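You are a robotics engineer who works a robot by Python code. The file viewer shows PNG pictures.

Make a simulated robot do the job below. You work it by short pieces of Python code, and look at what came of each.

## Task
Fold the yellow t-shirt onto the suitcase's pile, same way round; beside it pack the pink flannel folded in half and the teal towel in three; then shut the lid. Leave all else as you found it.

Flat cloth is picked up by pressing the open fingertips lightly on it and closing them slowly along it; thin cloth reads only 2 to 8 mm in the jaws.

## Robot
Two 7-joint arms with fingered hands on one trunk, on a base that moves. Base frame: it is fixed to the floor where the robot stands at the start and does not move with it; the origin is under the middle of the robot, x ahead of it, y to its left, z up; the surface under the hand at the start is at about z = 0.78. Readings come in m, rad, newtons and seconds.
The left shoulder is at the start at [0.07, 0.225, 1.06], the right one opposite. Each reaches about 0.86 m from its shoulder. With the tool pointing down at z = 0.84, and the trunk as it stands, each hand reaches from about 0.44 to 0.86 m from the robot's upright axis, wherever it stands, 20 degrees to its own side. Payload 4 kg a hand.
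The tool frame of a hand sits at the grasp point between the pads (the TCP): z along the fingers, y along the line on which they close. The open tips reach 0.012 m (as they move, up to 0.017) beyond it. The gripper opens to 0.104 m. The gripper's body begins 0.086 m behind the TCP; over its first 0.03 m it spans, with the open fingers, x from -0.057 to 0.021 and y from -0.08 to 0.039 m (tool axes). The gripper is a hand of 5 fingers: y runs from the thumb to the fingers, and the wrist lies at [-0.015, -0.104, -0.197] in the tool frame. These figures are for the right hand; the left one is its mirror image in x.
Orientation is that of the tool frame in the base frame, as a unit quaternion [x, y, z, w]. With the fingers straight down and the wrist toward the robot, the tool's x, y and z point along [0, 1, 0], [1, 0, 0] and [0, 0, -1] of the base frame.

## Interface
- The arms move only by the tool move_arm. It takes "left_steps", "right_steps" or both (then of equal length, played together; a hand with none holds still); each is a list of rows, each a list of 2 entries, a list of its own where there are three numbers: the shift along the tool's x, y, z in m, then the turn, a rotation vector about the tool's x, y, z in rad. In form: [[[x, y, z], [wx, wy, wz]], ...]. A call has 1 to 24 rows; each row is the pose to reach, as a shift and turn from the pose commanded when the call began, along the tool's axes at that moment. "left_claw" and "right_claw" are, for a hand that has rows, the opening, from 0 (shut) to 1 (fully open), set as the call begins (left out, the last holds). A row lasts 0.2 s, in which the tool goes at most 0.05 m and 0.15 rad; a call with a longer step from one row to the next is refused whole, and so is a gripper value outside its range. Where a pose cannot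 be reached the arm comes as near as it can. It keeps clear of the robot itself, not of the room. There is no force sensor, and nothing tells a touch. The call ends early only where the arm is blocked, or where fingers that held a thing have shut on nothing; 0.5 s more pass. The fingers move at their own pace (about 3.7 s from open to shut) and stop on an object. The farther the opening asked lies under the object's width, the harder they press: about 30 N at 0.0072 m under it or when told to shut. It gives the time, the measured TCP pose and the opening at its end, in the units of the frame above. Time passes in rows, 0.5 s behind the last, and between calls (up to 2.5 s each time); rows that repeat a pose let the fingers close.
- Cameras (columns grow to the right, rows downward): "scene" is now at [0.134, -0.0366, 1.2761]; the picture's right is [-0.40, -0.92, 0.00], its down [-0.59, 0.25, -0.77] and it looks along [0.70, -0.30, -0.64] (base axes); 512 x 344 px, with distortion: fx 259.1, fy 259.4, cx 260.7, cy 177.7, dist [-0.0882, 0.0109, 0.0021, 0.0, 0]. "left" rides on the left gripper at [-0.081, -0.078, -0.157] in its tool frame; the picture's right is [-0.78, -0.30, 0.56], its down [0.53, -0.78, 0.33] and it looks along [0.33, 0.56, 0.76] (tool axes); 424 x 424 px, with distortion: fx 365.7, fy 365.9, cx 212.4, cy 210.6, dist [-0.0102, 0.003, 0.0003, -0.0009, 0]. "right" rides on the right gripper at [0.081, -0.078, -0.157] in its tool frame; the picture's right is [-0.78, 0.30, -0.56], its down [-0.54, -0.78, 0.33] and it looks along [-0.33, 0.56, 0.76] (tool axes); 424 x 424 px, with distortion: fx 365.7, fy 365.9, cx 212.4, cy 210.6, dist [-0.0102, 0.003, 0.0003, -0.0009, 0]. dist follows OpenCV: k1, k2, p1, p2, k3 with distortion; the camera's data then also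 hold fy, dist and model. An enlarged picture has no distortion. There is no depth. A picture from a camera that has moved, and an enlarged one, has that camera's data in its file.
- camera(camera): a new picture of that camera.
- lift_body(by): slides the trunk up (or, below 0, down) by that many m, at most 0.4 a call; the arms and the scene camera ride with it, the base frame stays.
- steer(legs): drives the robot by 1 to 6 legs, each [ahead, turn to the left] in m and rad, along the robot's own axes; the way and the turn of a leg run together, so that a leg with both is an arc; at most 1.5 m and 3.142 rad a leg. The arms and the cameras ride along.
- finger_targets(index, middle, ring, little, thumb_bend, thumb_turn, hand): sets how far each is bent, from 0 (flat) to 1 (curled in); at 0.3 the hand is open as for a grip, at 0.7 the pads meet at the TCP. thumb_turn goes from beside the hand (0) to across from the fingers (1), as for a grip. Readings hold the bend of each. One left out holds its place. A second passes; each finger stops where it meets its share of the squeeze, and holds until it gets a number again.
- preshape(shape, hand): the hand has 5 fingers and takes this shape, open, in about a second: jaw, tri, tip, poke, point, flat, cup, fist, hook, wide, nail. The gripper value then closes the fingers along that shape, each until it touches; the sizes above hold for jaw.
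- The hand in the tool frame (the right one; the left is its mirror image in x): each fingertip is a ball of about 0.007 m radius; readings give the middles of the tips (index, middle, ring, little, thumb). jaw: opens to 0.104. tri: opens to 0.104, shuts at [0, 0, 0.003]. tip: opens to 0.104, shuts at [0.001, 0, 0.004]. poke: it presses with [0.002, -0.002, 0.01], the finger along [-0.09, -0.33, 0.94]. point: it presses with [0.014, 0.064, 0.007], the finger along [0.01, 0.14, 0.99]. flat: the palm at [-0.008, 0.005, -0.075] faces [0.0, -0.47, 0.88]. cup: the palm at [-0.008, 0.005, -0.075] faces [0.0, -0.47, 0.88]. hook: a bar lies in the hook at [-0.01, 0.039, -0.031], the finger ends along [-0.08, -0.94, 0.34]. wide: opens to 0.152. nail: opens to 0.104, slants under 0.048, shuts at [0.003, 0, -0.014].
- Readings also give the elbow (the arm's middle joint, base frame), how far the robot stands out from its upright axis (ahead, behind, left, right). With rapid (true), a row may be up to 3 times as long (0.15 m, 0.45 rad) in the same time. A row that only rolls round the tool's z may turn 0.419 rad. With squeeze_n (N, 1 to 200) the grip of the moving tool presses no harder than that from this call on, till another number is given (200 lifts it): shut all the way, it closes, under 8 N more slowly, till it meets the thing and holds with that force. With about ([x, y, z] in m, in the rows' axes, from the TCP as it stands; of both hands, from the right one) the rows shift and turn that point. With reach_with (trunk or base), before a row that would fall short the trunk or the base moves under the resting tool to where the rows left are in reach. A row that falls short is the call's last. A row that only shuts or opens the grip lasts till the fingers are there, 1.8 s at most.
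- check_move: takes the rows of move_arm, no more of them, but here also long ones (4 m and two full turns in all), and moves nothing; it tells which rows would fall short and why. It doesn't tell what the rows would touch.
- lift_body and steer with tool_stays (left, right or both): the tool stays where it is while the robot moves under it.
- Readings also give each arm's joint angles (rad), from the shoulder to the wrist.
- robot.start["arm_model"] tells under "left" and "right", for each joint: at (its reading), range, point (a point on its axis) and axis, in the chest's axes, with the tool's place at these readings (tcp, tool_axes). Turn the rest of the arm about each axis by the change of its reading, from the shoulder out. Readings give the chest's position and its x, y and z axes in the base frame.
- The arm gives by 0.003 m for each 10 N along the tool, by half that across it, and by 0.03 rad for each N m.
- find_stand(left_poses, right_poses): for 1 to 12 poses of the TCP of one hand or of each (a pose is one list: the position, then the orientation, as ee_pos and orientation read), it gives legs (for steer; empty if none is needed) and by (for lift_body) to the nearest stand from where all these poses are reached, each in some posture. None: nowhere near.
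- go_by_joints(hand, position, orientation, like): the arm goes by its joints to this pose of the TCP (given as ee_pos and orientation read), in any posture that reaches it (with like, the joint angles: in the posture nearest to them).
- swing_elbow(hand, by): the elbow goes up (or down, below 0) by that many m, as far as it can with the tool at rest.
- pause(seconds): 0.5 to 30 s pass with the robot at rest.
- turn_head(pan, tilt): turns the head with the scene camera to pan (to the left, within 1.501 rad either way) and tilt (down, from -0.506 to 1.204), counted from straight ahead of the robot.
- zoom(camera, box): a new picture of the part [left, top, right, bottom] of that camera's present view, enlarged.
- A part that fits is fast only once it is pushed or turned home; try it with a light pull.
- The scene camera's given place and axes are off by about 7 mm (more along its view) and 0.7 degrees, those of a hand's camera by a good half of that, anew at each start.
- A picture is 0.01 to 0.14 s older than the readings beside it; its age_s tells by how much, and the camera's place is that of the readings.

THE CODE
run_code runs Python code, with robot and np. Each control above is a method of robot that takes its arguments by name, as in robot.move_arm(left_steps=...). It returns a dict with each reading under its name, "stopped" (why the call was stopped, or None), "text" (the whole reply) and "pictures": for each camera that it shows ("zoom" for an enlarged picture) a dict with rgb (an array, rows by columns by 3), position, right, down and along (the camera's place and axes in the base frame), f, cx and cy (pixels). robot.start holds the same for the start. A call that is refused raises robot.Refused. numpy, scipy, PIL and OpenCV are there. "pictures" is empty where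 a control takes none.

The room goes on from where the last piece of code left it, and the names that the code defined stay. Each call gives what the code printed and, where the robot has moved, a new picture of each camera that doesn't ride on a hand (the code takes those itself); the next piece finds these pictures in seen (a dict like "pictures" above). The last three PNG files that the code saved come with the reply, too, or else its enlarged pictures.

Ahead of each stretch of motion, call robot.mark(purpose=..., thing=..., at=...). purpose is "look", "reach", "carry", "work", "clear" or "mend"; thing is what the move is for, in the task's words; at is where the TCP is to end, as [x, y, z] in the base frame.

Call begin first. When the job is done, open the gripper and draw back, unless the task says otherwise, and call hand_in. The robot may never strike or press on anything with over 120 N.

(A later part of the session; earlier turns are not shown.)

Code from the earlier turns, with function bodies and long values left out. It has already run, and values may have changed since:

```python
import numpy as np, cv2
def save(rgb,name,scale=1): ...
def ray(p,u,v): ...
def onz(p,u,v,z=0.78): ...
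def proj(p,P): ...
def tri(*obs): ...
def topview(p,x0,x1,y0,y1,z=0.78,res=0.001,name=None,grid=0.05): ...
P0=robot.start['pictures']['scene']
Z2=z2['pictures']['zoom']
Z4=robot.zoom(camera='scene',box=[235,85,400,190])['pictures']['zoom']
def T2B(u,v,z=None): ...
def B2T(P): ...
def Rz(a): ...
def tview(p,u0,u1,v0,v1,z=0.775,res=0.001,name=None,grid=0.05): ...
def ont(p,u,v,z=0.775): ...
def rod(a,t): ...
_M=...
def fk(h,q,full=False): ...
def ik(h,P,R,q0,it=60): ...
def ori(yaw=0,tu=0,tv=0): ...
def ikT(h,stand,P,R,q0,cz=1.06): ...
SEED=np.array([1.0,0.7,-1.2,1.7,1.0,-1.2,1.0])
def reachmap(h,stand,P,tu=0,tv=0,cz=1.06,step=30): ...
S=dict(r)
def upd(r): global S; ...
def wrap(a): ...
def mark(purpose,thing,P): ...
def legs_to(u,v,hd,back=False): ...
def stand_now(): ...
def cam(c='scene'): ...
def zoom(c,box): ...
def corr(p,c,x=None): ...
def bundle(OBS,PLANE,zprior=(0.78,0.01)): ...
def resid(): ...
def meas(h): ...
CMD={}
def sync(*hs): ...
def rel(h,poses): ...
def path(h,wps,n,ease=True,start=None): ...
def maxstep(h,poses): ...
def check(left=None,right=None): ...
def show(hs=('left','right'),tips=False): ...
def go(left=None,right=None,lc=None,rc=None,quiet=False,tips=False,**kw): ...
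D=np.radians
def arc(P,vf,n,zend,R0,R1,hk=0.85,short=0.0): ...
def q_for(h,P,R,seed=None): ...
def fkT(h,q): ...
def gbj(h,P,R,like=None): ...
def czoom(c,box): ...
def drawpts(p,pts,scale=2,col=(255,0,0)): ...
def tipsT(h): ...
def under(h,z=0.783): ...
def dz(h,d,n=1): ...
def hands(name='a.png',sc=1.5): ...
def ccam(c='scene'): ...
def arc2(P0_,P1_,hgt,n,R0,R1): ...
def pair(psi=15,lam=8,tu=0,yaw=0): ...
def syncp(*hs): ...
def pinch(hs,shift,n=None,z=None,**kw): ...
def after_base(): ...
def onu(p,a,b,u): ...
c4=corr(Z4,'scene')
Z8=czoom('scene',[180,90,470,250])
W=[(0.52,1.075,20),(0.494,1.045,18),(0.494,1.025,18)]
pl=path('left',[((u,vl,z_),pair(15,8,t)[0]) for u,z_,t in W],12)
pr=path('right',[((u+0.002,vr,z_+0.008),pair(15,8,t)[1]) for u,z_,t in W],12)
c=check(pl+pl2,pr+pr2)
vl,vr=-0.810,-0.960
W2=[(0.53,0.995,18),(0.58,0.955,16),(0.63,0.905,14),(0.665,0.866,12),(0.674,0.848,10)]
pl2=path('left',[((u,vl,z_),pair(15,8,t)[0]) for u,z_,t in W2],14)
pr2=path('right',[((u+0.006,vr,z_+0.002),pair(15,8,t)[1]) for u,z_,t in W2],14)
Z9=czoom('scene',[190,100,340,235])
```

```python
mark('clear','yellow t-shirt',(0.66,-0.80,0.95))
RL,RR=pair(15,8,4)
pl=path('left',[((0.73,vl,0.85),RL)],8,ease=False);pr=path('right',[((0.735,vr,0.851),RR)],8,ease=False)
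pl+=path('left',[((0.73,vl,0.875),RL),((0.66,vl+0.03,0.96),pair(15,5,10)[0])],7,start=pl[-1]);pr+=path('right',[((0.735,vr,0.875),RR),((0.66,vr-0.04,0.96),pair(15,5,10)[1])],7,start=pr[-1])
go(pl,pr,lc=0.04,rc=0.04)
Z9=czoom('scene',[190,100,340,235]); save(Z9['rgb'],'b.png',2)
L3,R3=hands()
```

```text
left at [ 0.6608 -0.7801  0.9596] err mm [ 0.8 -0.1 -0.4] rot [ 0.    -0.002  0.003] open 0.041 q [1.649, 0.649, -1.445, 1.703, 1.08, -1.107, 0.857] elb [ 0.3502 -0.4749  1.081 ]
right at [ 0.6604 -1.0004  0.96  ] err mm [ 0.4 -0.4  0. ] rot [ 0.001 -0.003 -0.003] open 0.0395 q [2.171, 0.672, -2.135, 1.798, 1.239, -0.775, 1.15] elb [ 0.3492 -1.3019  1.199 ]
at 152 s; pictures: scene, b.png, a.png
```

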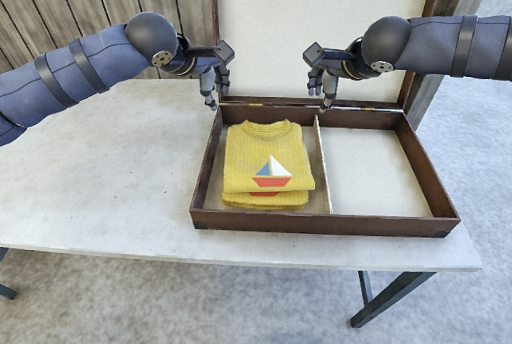

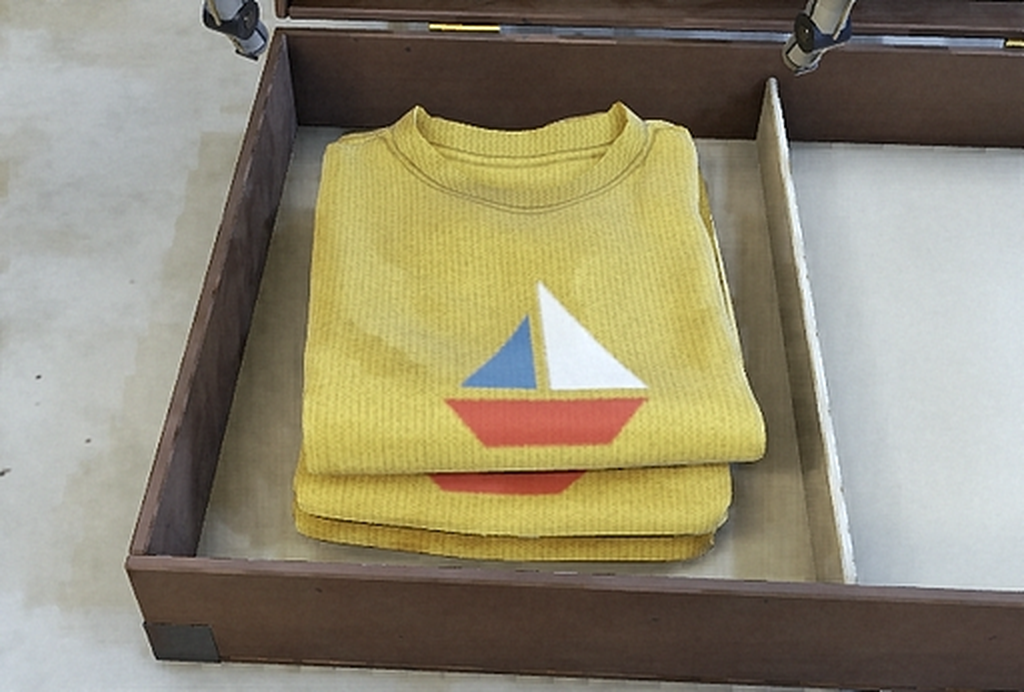

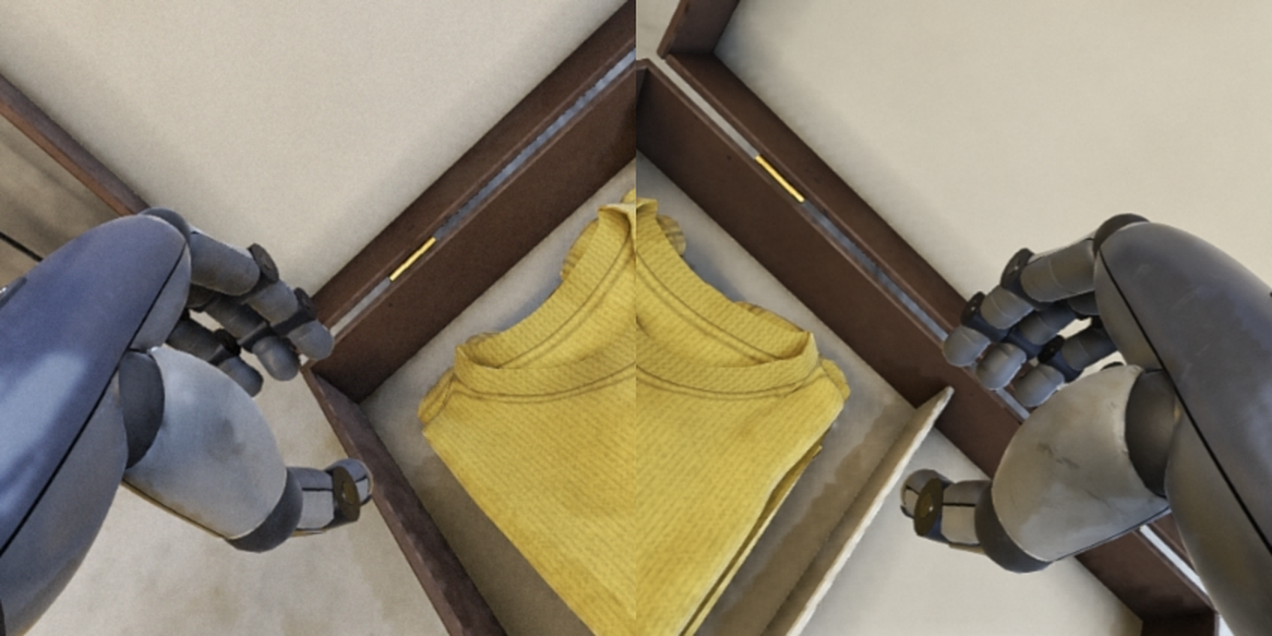

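```python
for n,a in dict(floorBR=(733,213),floorBL=(473,207),floorR=(873,510)).items(): print(n,ont(Z8,a[0]/2,a[1]/2,0.786))
for n,a in dict(topFR=(978,522),topFL=(35,484),topBR=(766,143),innerFR=(962,515)).items(): print(n,ont(Z8,a[0]/2,a[1]/2,0.849))
for n,a in dict(botFR=(917,586),botFL=(55,547)).items(): print(n,ont(Z8,a[0]/2,a[1]/2,0.78))
print('div',ont(Z8,459/2,165/2,0.826),ont(Z8,513/2,495/2,0.826))
c2=corr(Z2,'scene')
F=[ont(c2,*a,0.783) for a in [(133,322),(344,282),(345,146),(193,168)]]; print(np.array(F)); print([np.linalg.norm(F[i]-F[i-1]) for i in range(4)])
print(B2T(tri((c4,366.5,107),(Z8,366.5,106.5))[0]) if False else '')
c4=corr(Z4,'scene'); print(tri((c4,270,106.5),(Z8,366.5,106.5)), B2T(tri((c4,270,106.5),(Z8,366.5,106.5))[0]))
tview(corr(P0,'scene'),0.35,1.12,-0.15,0.45,z=0.783,name='top1.png',res=0.0009)
```

```text
floorBR [ 0.7877 -1.2778  0.786 ]
floorBL [ 0.7876 -1.0474  0.786 ]
floorR [ 0.4779 -1.2726  0.786 ]
topFR [ 0.4303 -1.2787  0.849 ]
topFL [ 0.4357 -0.7427  0.849 ]
topBR [ 0.802  -1.2849  0.849 ]
innerFR [ 0.4347 -1.2719  0.849 ]
botFR [ 0.4269 -1.2815  0.78  ]
botFL [ 0.4339 -0.7415  0.78  ]
div [ 0.7936 -1.0291  0.826 ] [ 0.454  -1.0268  0.826 ]
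[[0.4146 0.3174 0.783 ]
 [0.4076 0.0676 0.783 ]
 [0.6608 0.0577 0.783 ]
 [0.6657 0.309  0.783 ]]
[np.float64(0.2512905560506196), np.float64(0.2499550968282004), np.float64(0.25330976365757163), np.float64(0.25132805969494604)]

(array([ 0.5247, -1.4081,  0.7835]), [np.float64(0.0012912406108674891), np.float64(0.0012912406108673742)]) [ 0.7888 -1.279   0.7835]
at 152 s; pictures: top1.png
```

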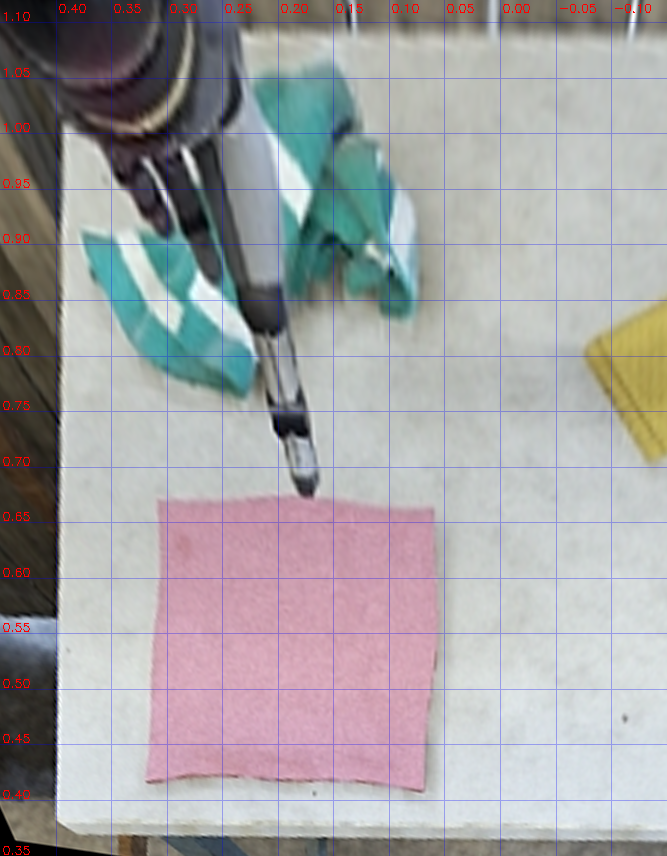

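```python
mark('reach','pink flannel',(0.645,0.29,0.82))
go(path('left',[((0.54,-0.765,0.96),pair(10,3,5)[0])],5),path('right',[((0.55,-0.985,0.96),pair(10,3,5)[1])],5),lc=0.04,rc=0.04,quiet=True)
lg=legs_to(-0.04,0.185,0); print(lg)
r=upd(robot.steer(legs=lg[:2])); sync(); print(stand_now(),S['stands out'])
```

```text
[[0, 1.581087103431699], [1.088818095337808, 0], [0, -1.6348082129224024]]
(-0.05820579592486747, 0.18378339239646405, 1.636934274566163) [0.58, 0.27, 0.52, 0.5]
at 163 s; pictures: scene
```

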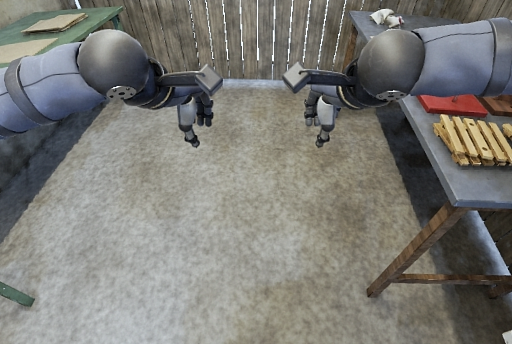

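```python
Pq=corr(seen['scene'],'scene')
print('foot',ont(Pq,370,295,0.0),'green foot',ont(Pq,30,300,0.0))
for z_ in (0.75,0.8,0.85,0.9): print(z_,ont(Pq,453,203,z_),ont(Pq,350,12,z_),'pegs',ont(Pq,460,160,z_+0.03))
print(B2T(tri((Pq,512,205),(corr(P0,'scene'),2,188))[0]))
```

```text
foot [0.434  0.7074 0.    ] green foot [-1.22    0.5709  0.    ]
0.75 [0.4072 0.7059 0.75  ] [0.4448 2.31   0.75  ] pegs [0.4709 0.8364 0.78  ]
0.8 [0.3613 0.6679 0.8   ] [0.3953 2.1175 0.8   ] pegs [0.4157 0.7828 0.83  ]
0.85 [0.3155 0.6299 0.85  ] [0.3458 1.9249 0.85  ] pegs [0.3605 0.7291 0.88  ]
0.9 [0.2696 0.592  0.9   ] [0.2963 1.7324 0.9   ] pegs [0.3053 0.6754 0.93  ]
[0.9678 0.8717 0.5753]
at 163 s; pictures: none, as the robot has not moved
```

```python
r=upd(robot.steer(legs=[[0,float(-stand_now()[2])]])); sync(); print(stand_now(),CMD['left'][0],CMD['right'][0])
Pq=ccam(); 
tview(Pq,0.35,1.12,-0.2,0.6,z=0.783,name='top1.png',res=0.0009)
L3,R3=hands()
```

```text
(-0.05834211916477711, 0.18446998978523024, 0.0027031797242000055) [0.4586 0.2946 0.9605] [0.4564 0.0749 0.96  ]
at 168 s; pictures: scene, top1.png, a.png
```

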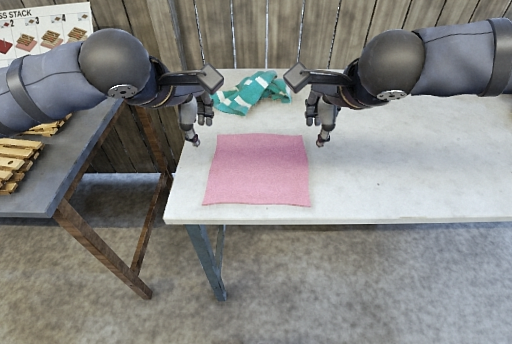

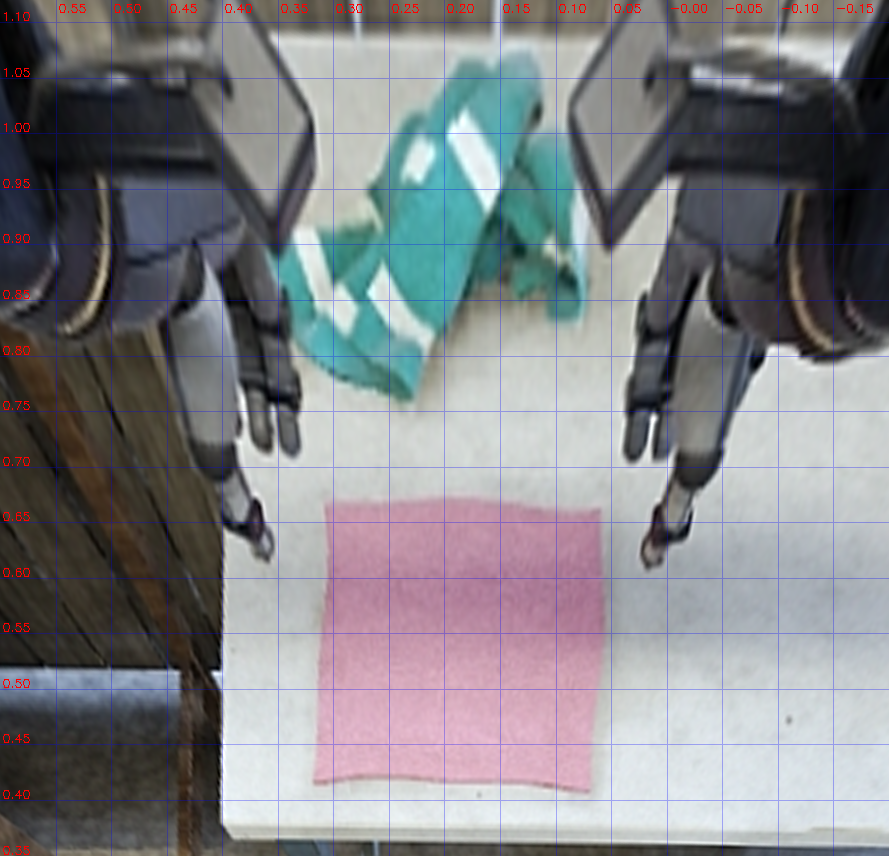

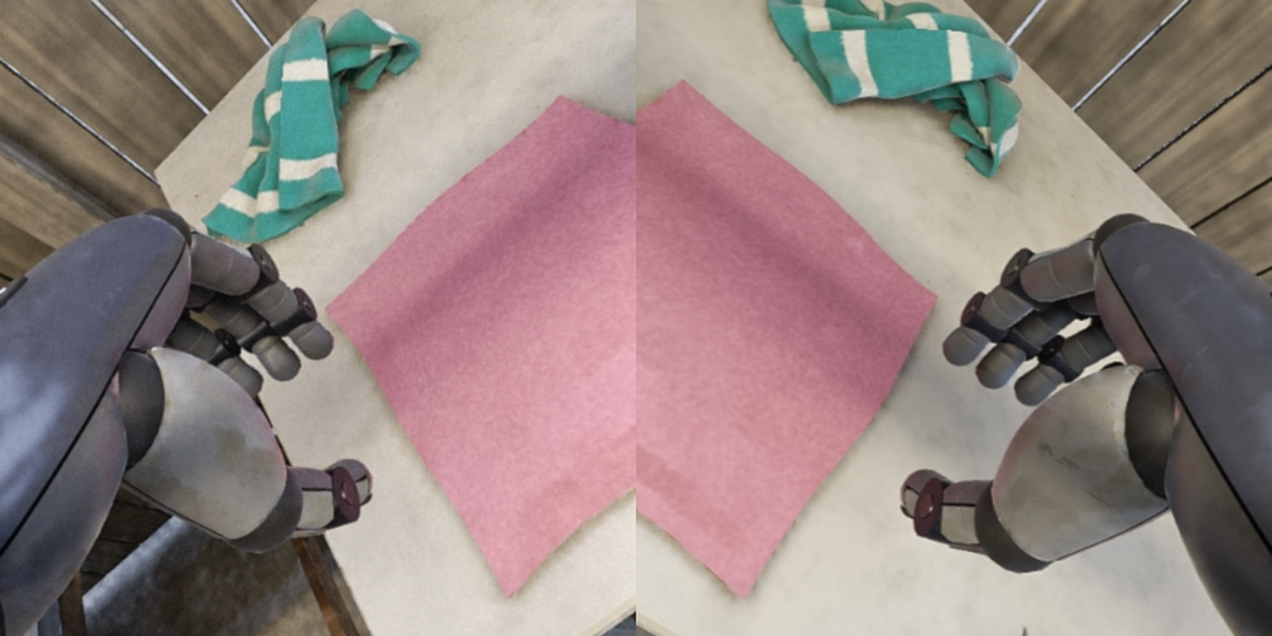

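```python
LT1,RT1=L3,R3
FLc=B2T(tri((L3,326/1.5,308/1.5),(R3,47/1.5,80/1.5))[0]); FRc=B2T(tri((L3,561/1.5,96/1.5),(R3,302/1.5,296/1.5))[0])
NLc=ont(L3,511/1.5,598/1.5,0.783); NRc=ont(R3,108/1.5,599/1.5,0.783); print(FLc,FRc,NLc,NRc)
print(ont(L3,326/1.5,308/1.5,0.783),ont(R3,302/1.5,296/1.5,0.783))
RL,RR=pair(5,3,-1)
a=np.array([0.649,0.288,0.7905]);b=np.array([0.645,0.080,0.7905])
mark('reach','pink flannel',a)
go(path('left',[(a+[-0.03,0,0.07],RL),(a+[0,0,0.02],RL)],9),path('right',[(b+[-0.03,0,0.07],RR),(b+[0,0,0.02],RR)],9),lc=0.036,rc=0.036,tips=True)
L3=ccam('left');R3=ccam('right')
save(np.hstack([drawpts(L3,under('left'),1.5),drawpts(R3,under('right'),1.5)]),'a.png')
```

```text
[0.6607 0.3037 0.7886] [0.6573 0.0594 0.7855] [0.4141 0.3146 0.783 ] [0.4072 0.0681 0.783 ]
[0.6659 0.3048 0.783 ] [0.6604 0.0587 0.783 ]
left at [0.6488 0.2885 0.8096] err mm [-0.2  0.5 -0.9] rot [ 0.002  0.004 -0.001] open 0.0347 q [1.459, 0.424, -1.532, 1.216, 1.061, -1.033, 0.843] elb [0.3173 0.5279 1.023 ]
   tips [[-0.0056, 0.0253, 0.0036], [0.011, 0.026, 0.0044], [0.0276, 0.0256, -0.0005], [0.0005, -0.0245, 0.0034]] z [0.7989 0.7972 0.8012 0.8118 0.7996]
right at [0.6453 0.0806 0.8106] err mm [0.3 0.6 0.1] rot [ 0.001 -0.003  0.001] open 0.037 q [1.801, 0.358, -2.15, 1.251, 1.421, -0.709, 1.012] elb [ 0.3214 -0.1401  1.118 ]
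   tips [[0.0059, 0.0255, 0.0039], [-0.0117, 0.025, 0.0042], [-0.0281, 0.0264, -0.0002], [-0.0001, -0.0263, 0.0028]] z [0.7998 0.7985 0.802  0.813  0.8011]
at 170 s; pictures: scene, a.png
```

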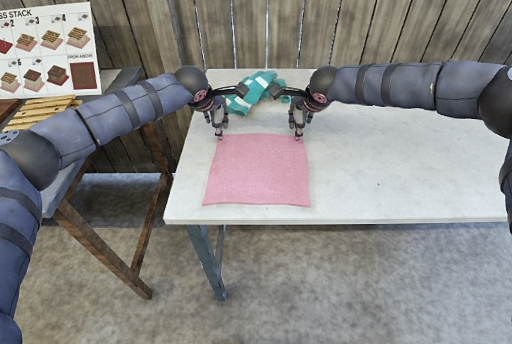

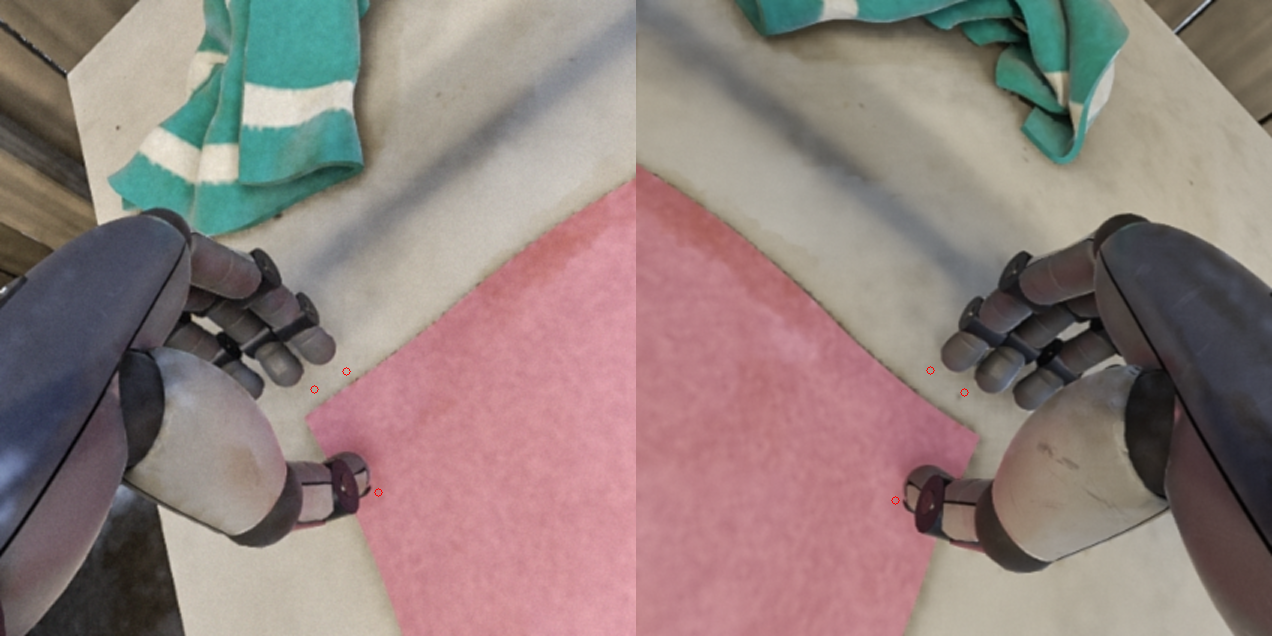

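```python
LT2,RT2=L3,R3
syncp()
a=np.array([0.649,0.283,0.7905]);b=np.array([0.644,0.081,0.7905])
go(path('left',[(a,RL)],3),path('right',[(b,RR)],3),tips=True)
mark('work','pink flannel',a)
pinch(('left','right'),-0.015)
L3,R3=hands()
```

```text
left at [0.6488 0.2828 0.793 ] err mm [-0.2 -0.2  2.5] rot [0.002 0.001 0.001] open 0.0348 q [1.429, 0.407, -1.538, 1.197, 1.031, -1.011, 0.859] elb [0.3184 0.522  1.013 ]
   tips [[-0.0056, 0.0253, 0.0036], [0.011, 0.026, 0.0044], [0.0276, 0.0256, -0.0005], [0.0005, -0.0245, 0.0034]] z [0.7823 0.7807 0.7847 0.7953 0.7829]
right at [0.6436 0.0806 0.7933] err mm [-0.4 -0.4  2.8] rot [ 0.    -0.004  0.001] open 0.0372 q [1.77, 0.356, -2.157, 1.248, 1.379, -0.688, 1.045] elb [ 0.3242 -0.1385  1.108 ]
   tips [[0.0059, 0.0255, 0.0039], [-0.0117, 0.025, 0.0042], [-0.0281, 0.0264, -0.0002], [-0.0001, -0.0263, 0.0028]] z [0.7825 0.7813 0.7848 0.7958 0.7837]
left at [0.6336 0.2836 0.7931] err mm [-0.5 -0.7  2.6] rot [ 0.    -0.    -0.001] open 0.0 q [1.442, 0.445, -1.566, 1.286, 1.019, -1.019, 0.918] elb [0.3139 0.5344 1.017 ]
   tips [[-0.006, 0.005, 0.0051], [0.0133, 0.0016, 0.0041], [0.0278, -0.0004, 0.0], [0.0002, -0.0101, 0.0025]] z [0.7813 0.7813 0.7846 0.7964 0.7837]
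right at [0.6295 0.08   0.7946] err mm [0.4 0.3 4.1] rot [ 0.    -0.007  0.001] open 0.0 q [1.791, 0.386, -2.166, 1.33, 1.323, -0.695, 1.117] elb [ 0.3201 -0.1485  1.1141]
   tips [[0.006, 0.0048, 0.0045], [-0.0121, 0.0025, 0.0065], [-0.0277, -0.0007, -0.0004], [0.0001, -0.0131, 0.004]] z [0.7834 0.7804 0.7865 0.7966 0.7837]
at 173 s; pictures: scene, a.png
```

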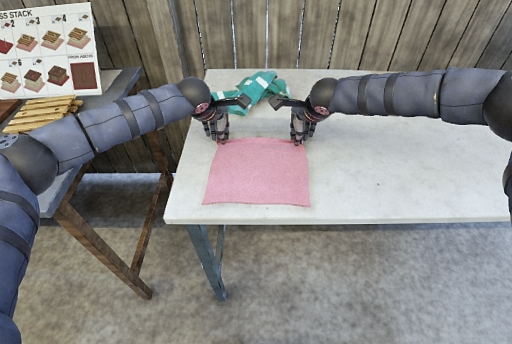

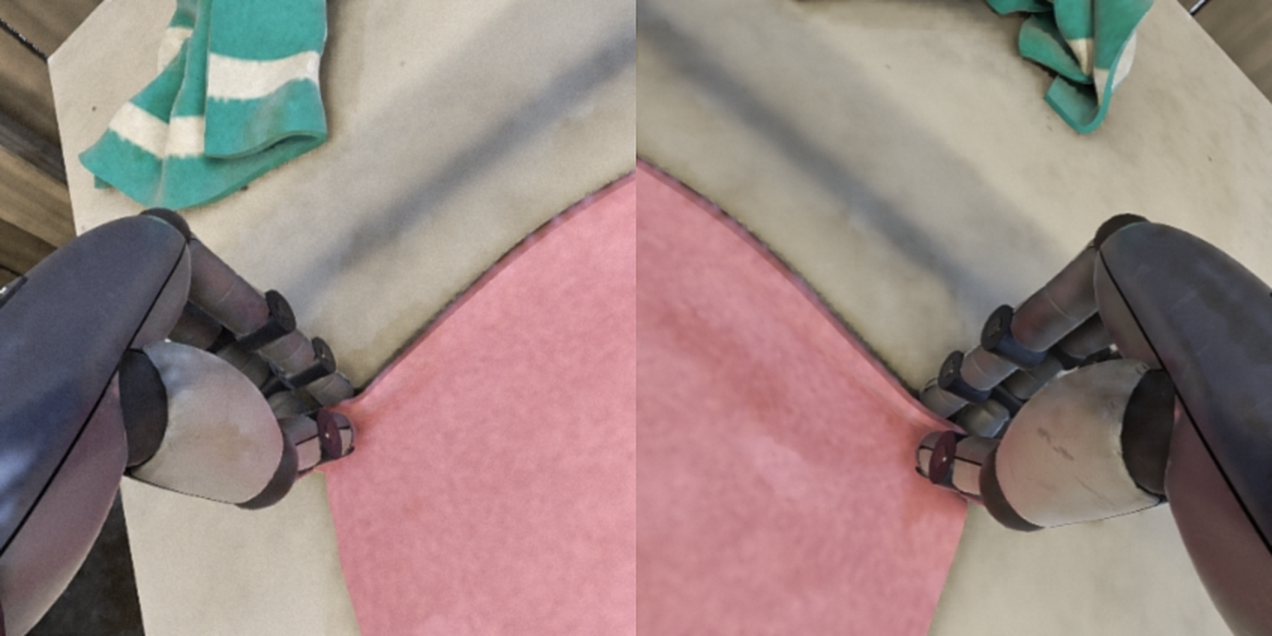

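```python
mark('work','pink flannel',(0.44,0.293,0.805))
RL2,RR2=pair(5,3,25)
al=arc2((0.634,0.284,0.794),(0.445,0.293,0.806),0.075,16,RL,RL2)
ar=arc2((0.629,0.080,0.794),(0.438,0.089,0.806),0.075,16,RR,RR2)
c=check(al,ar)
go(al[:5],ar[:5],tips=True)
Zl=czoom('left',[150,200,330,380]);Zr=czoom('right',[110,200,290,380]); save(np.hstack([Zl['rgb'],Zr['rgb']]),'a.png',1.2)
Z=czoom('scene',[180,100,340,225]); save(Z['rgb'],'b.png',2)
```

```text
every row is in reach
left fingertips at the last pose, as now bent (base frame): [[0.498, 0.192, 0.805], [0.5, 0.212, 0.804], [0.501, 0.227, 0.807], [0.502, 0.242, 0.819], [0.486, 0.202, 0.8]]
right fingertips at the last pose, as now bent (base frame): [[0.453, 0.006, 0.803], [0.45, -0.012, 0.801], [0.443, -0.027, 0.805], [0.438, -0.041, 0.816], [0.436, 0.002, 0.797]]
left at [0.5921 0.2855 0.8608] err mm [ 0.1 -0.5  0.7] rot [0.001 0.001 0.   ] open 0.0 q [1.527, 0.595, -1.552, 1.649, 0.873, -1.131, 1.133] elb [0.295  0.5785 1.044 ]
   tips [[-0.0063, 0.006, 0.0047], [0.0133, 0.0016, 0.0035], [0.0278, -0.0004, 0.0], [-0.0005, -0.0093, 0.0023]] z [0.8502 0.85   0.8526 0.8649 0.8504]
right at [0.5863 0.0807 0.8598] err mm [-0.3 -1.3 -0.3] rot [0.003 0.002 0.003] open 0.0 q [1.951, 0.518, -2.143, 1.684, 1.047, -0.81, 1.415] elb [ 0.2904 -0.1891  1.155 ]
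   tips [[0.0069, 0.0046, 0.0052], [-0.0114, 0.0035, 0.0066], [-0.0277, -0.0007, -0.0004], [-0.0001, -0.0089, 0.0029]] z [0.8485 0.8462 0.8519 0.8622 0.8488]
at 176 s; pictures: scene, a.png, b.png
```

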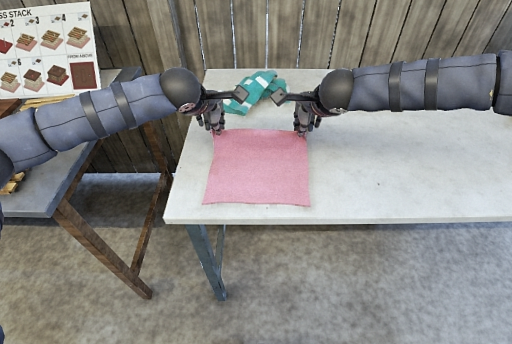

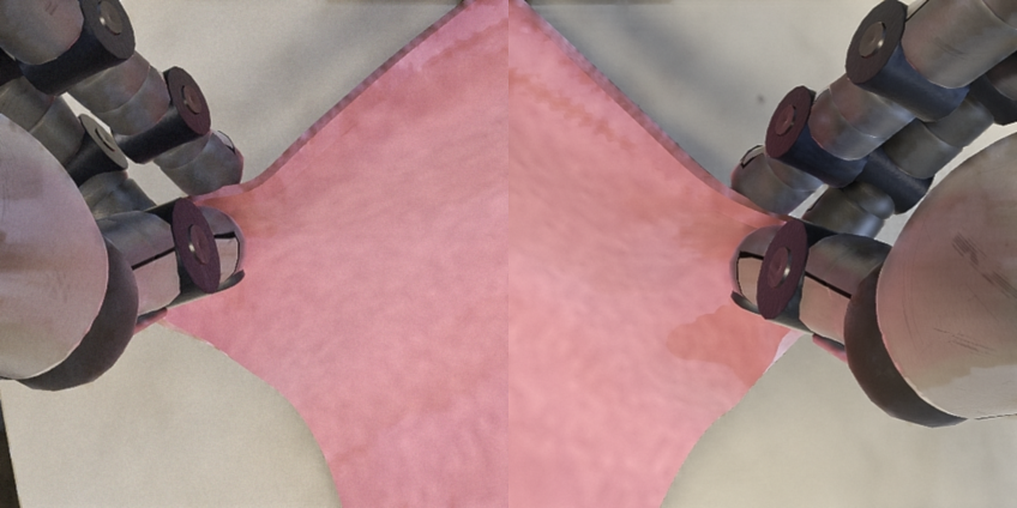

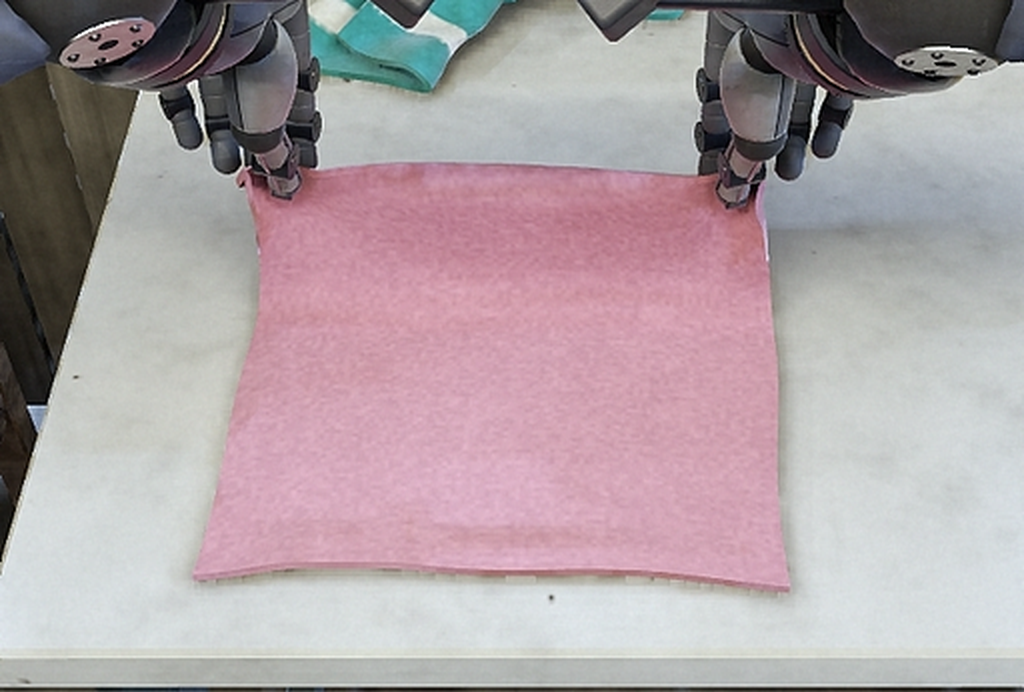

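```python
go(al[5:],ar[5:],tips=True)
L3,R3=hands()
Z=czoom('scene',[180,110,340,235]); save(Z['rgb'],'b.png',2)
tview(Z,0.35,0.65,0.0,0.38,z=0.786,name='top1.png',res=0.0005)
```

```text
left at [0.4446 0.2925 0.8073] err mm [-0.4 -0.5  1.3] rot [-0.001 -0.001  0.001] open 0.0 q [1.281, 0.794, -1.716, 2.313, 0.086, -1.415, 1.637] elb [0.2447 0.6317 0.984 ]
   tips [[-0.0063, 0.006, 0.0047], [0.0072, 0.0023, 0.0049], [0.0278, -0.0004, 0.0], [-0.0013, -0.008, 0.0036]] z [0.7987 0.7967 0.7997 0.8122 0.7937]
right at [0.437  0.0874 0.8066] err mm [-1.  -1.6  0.6] rot [ 0.003 -0.004  0.002] open 0.0 q [1.716, 0.623, -2.197, 2.328, 0.161, -1.419, 2.042] elb [ 0.2892 -0.2189  1.085 ]
   tips [[0.007, 0.006, 0.0045], [-0.0114, 0.0035, 0.0066], [-0.0277, -0.0007, -0.0004], [-0.0001, -0.0089, 0.0029]] z [0.7982 0.795  0.7992 0.8097 0.7932]
at 178 s; pictures: scene, a.png, b.png, top1.png
```

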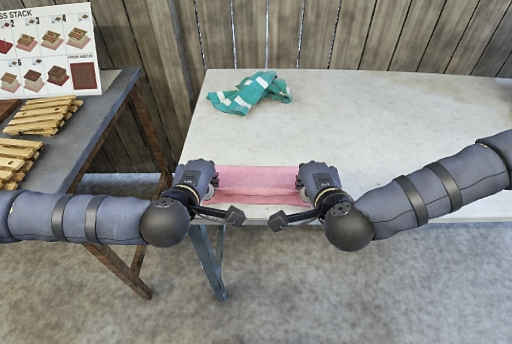

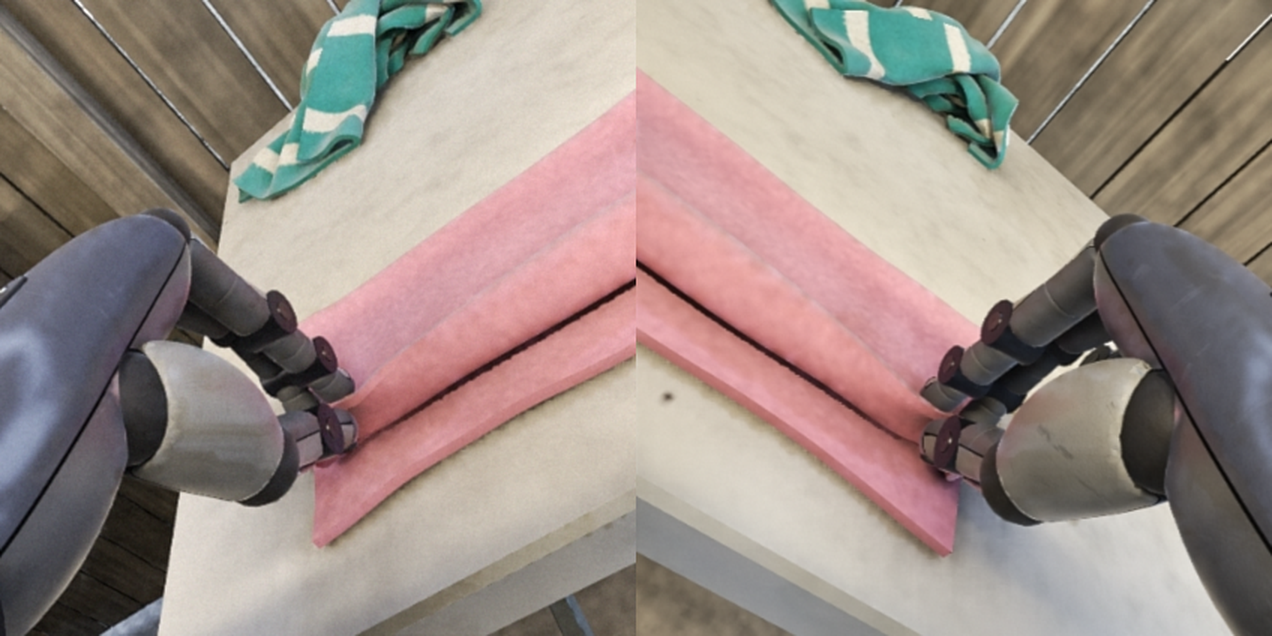

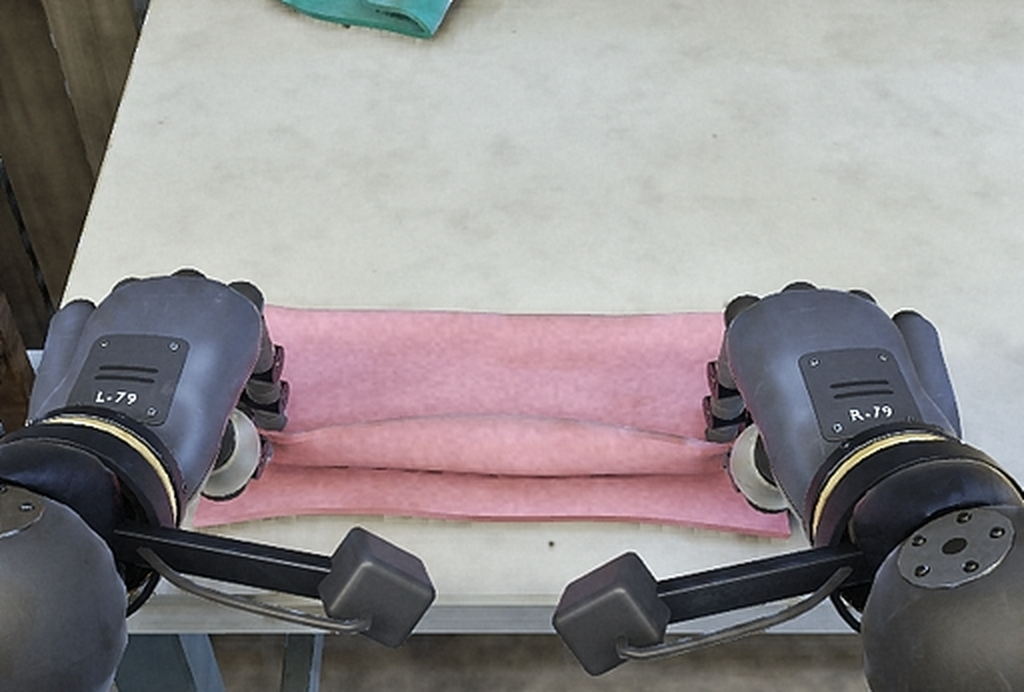

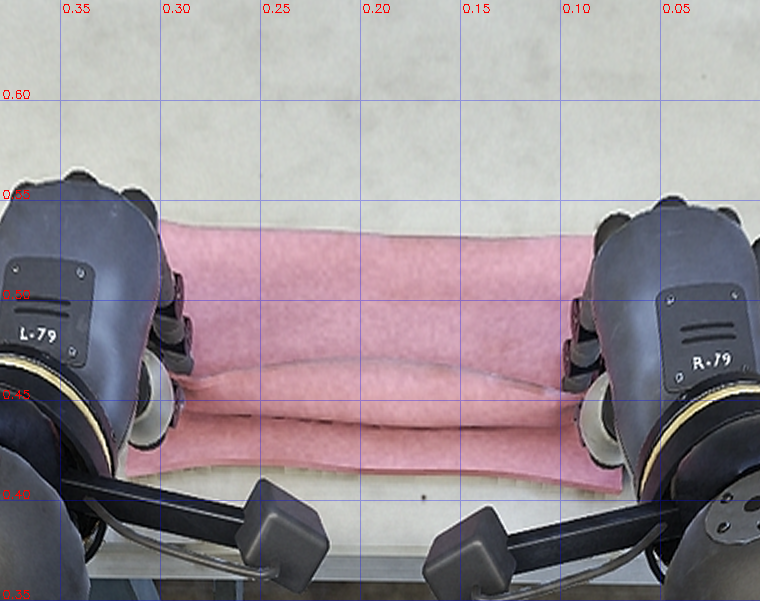

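```python
mark('clear','pink flannel',(0.41,0.295,0.83))
RL,RR=pair(5,3,3)
pl=path('left',[((0.436,0.293,0.805),pair(5,3,14)[0]),((0.402,0.295,0.803),RL)],8,ease=False)
pr=path('right',[((0.429,0.088,0.805),pair(5,3,14)[1]),((0.396,0.087,0.803),RR)],8,ease=False)
pl+=path('left',[((0.402,0.295,0.822),RL),((0.425,0.293,0.835),RL)],3,start=pl[-1],ease=False)
pr+=path('right',[((0.396,0.087,0.822),RR),((0.42,0.089,0.835),RR)],3,start=pr[-1],ease=False)
c=check(pl,pr)
go(pl,pr,lc=0.038,rc=0.038,tips=True)
L3,R3=hands()
Z=czoom('scene',[180,110,340,235]); save(Z['rgb'],'b.png',2)
a=tview(L3,0.35,0.6,0.03,0.36,z=0.787,res=0.0006);b=tview(R3,0.35,0.6,0.03,0.36,z=0.787,res=0.0006); save(np.hstack([a,b]),'top1.png')
```

```text
every row is in reach
left fingertips at the last pose, as now bent (base frame): [[0.478, 0.195, 0.832], [0.478, 0.21, 0.832], [0.481, 0.231, 0.835], [0.487, 0.245, 0.847], [0.465, 0.204, 0.833]]
right fingertips at the last pose, as now bent (base frame): [[0.436, 0.01, 0.83], [0.432, -0.007, 0.828], [0.426, -0.024, 0.833], [0.424, -0.038, 0.845], [0.42, 0.005, 0.831]]
left at [0.4248 0.293  0.8365] err mm [-0.2  0.   1.5] rot [ 0.003  0.003 -0.001] open 0.0383 q [1.461, 0.796, -1.557, 2.244, 0.785, -1.398, 1.436] elb [0.2539 0.6315 1.03  ]
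   tips [[-0.0061, 0.0262, 0.0041], [0.0119, 0.0254, 0.0031], [0.0269, 0.0273, 0.0004], [-0.0004, -0.0268, 0.003]] z [0.8271 0.8272 0.8293 0.841  0.8251]
right at [0.4194 0.0873 0.8351] err mm [-0.6 -1.7  0.1] rot [ 0.002  0.004 -0.001] open 0.0396 q [1.93, 0.675, -2.08, 2.257, 0.855, -1.141, 1.751] elb [ 0.2674 -0.2324  1.1419]
   tips [[0.006, 0.0268, 0.0033], [-0.0106, 0.0258, 0.0028], [-0.0279, 0.0254, 0.0009], [-0.0001, -0.0267, 0.0032]] z [0.8265 0.8261 0.8272 0.8392 0.8235]
at 181 s; pictures: scene, a.png, b.png, top1.png
```

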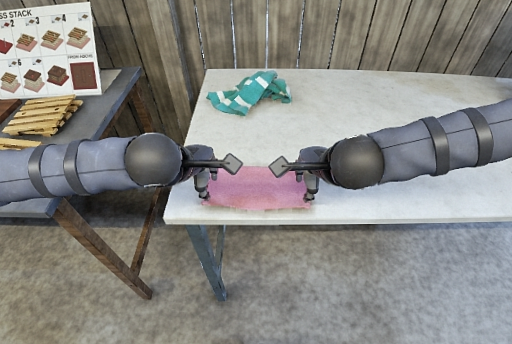

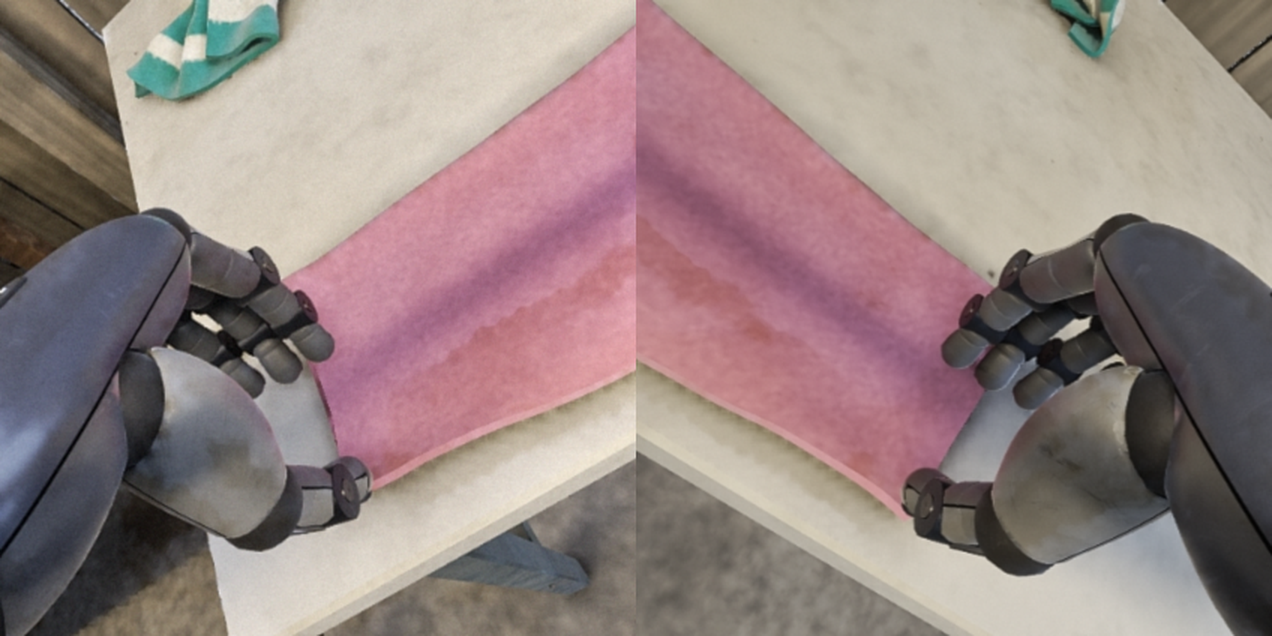

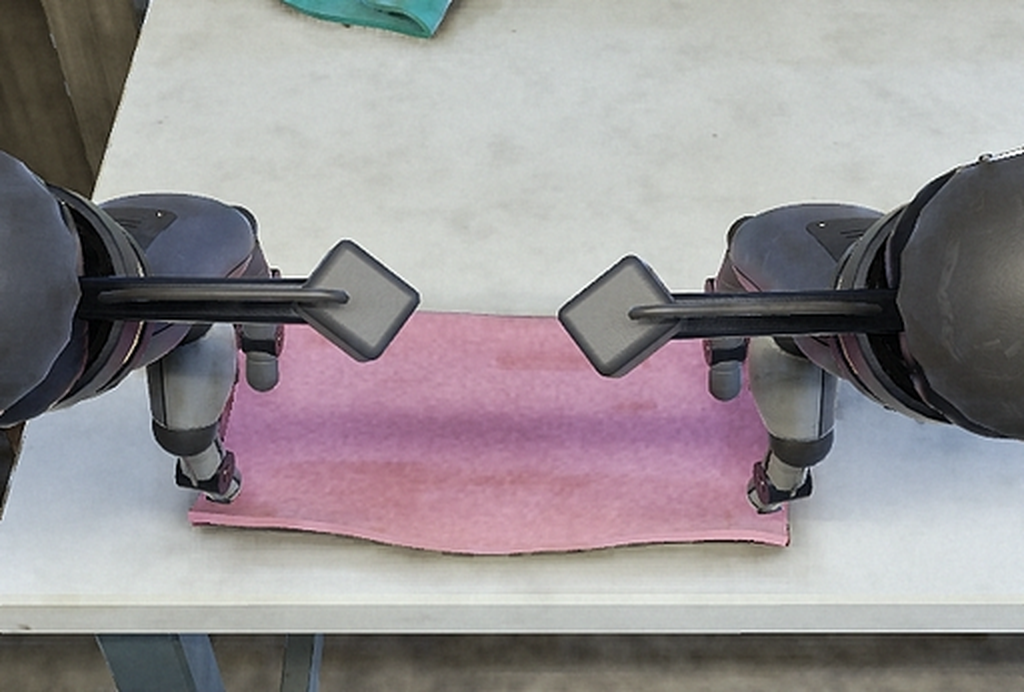

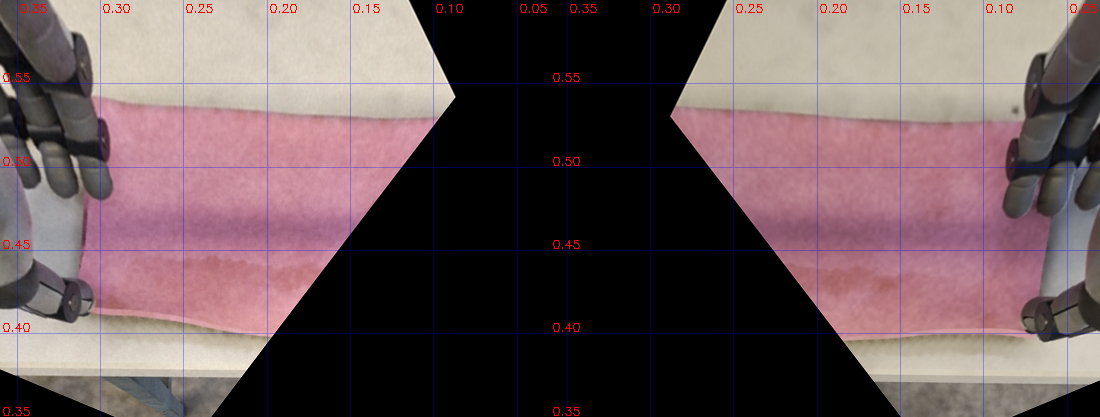

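```python
def margin(h,q): rg=_M[h]['rg']; return np.min(np.minimum(q-rg[:,0],rg[:,1]-q))
def feas(h,st,poses,cz=1.06,seed=None):
    q=SEED.copy() if seed is None else np.array(seed); m=9; out=[]
    for P,R in poses:
        q,e,er=ikT(h,st,P,R,q,cz)
        if e>0.002 or er>0.02: return None
        m=min(m,margin(h,q)); 
        pts=fk(h,q,True)[2]@Rz(st[2]).T+[st[0],st[1],cz]; out.append((q.copy(),pts[3],pts[5]))
    return m,out
RLp,RRp=pair(10,4,5,-90); RLq,RRq=pair(10,4,15,-90)
PL=[((0.711,-1.225,0.98),RLq),((0.711,-1.225,0.885),RLq),((0.711,-1.135,0.80),RLp),((0.711,-1.09,0.80),RLp)]
PR=[((0.523,-1.225,0.98),RRq),((0.523,-1.225,0.885),RRq),((0.523,-1.135,0.80),RRp),((0.523,-1.09,0.80),RRp)]
for hd in (-30,-45,-60,-75):
  for su in (0.04,0.10):
    for sv in (-0.65,-0.75,-0.85,-0.95):
        st=(su,sv,D(hd)); a=feas('left',st,PL); b=feas('right',st,PR)
        if a and b: print(hd,su,sv,'L m%.2f'%a[0],'q4 %.2f'%min(o[0][3] for o in a[1]),'elb',a[1][2][1],'R m%.2f'%b[0],'q6 %.2f'%min(o[0][5] for o in b[1]),'elb',b[1][2][1])
```

```text
-30 0.04 -0.95 L m0.61 q4 0.64 elb [ 0.5289 -0.8084  0.9638] R m0.04 q6 -1.96 elb [ 0.3081 -1.2581  1.087 ]
-30 0.1 -0.85 L m0.48 q4 0.58 elb [ 0.5793 -0.7645  0.9601] R m0.08 q6 -1.92 elb [ 0.3214 -1.2614  1.0997]
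-30 0.1 -0.95 L m0.75 q4 1.09 elb [ 0.5836 -0.7628  0.9497] R m0.06 q6 -1.95 elb [ 0.3597 -1.2719  1.1205]
-45 0.04 -0.85 L m0.66 q4 0.70 elb [ 0.5625 -0.777   0.9627] R m0.03 q6 -1.96 elb [ 0.2244 -1.1983  1.0031]
-45 0.1 -0.75 L m0.45 q4 0.48 elb [ 0.6056 -0.7478  0.9623] R m0.05 q6 -1.96 elb [ 0.2159 -1.1867  0.9806]
-45 0.1 -0.85 L m0.81 q4 1.10 elb [ 0.6223 -0.7397  0.9554] R m0.04 q6 -1.96 elb [ 0.2676 -1.2383  1.0503]
-60 0.1 -0.75 L m0.84 q4 1.03 elb [ 0.6453 -0.7288  0.9657] R m0.06 q6 -1.79 elb [ 0.1865 -1.1285  0.9802]
at 181 s; pictures: none, as the robot has not moved
```

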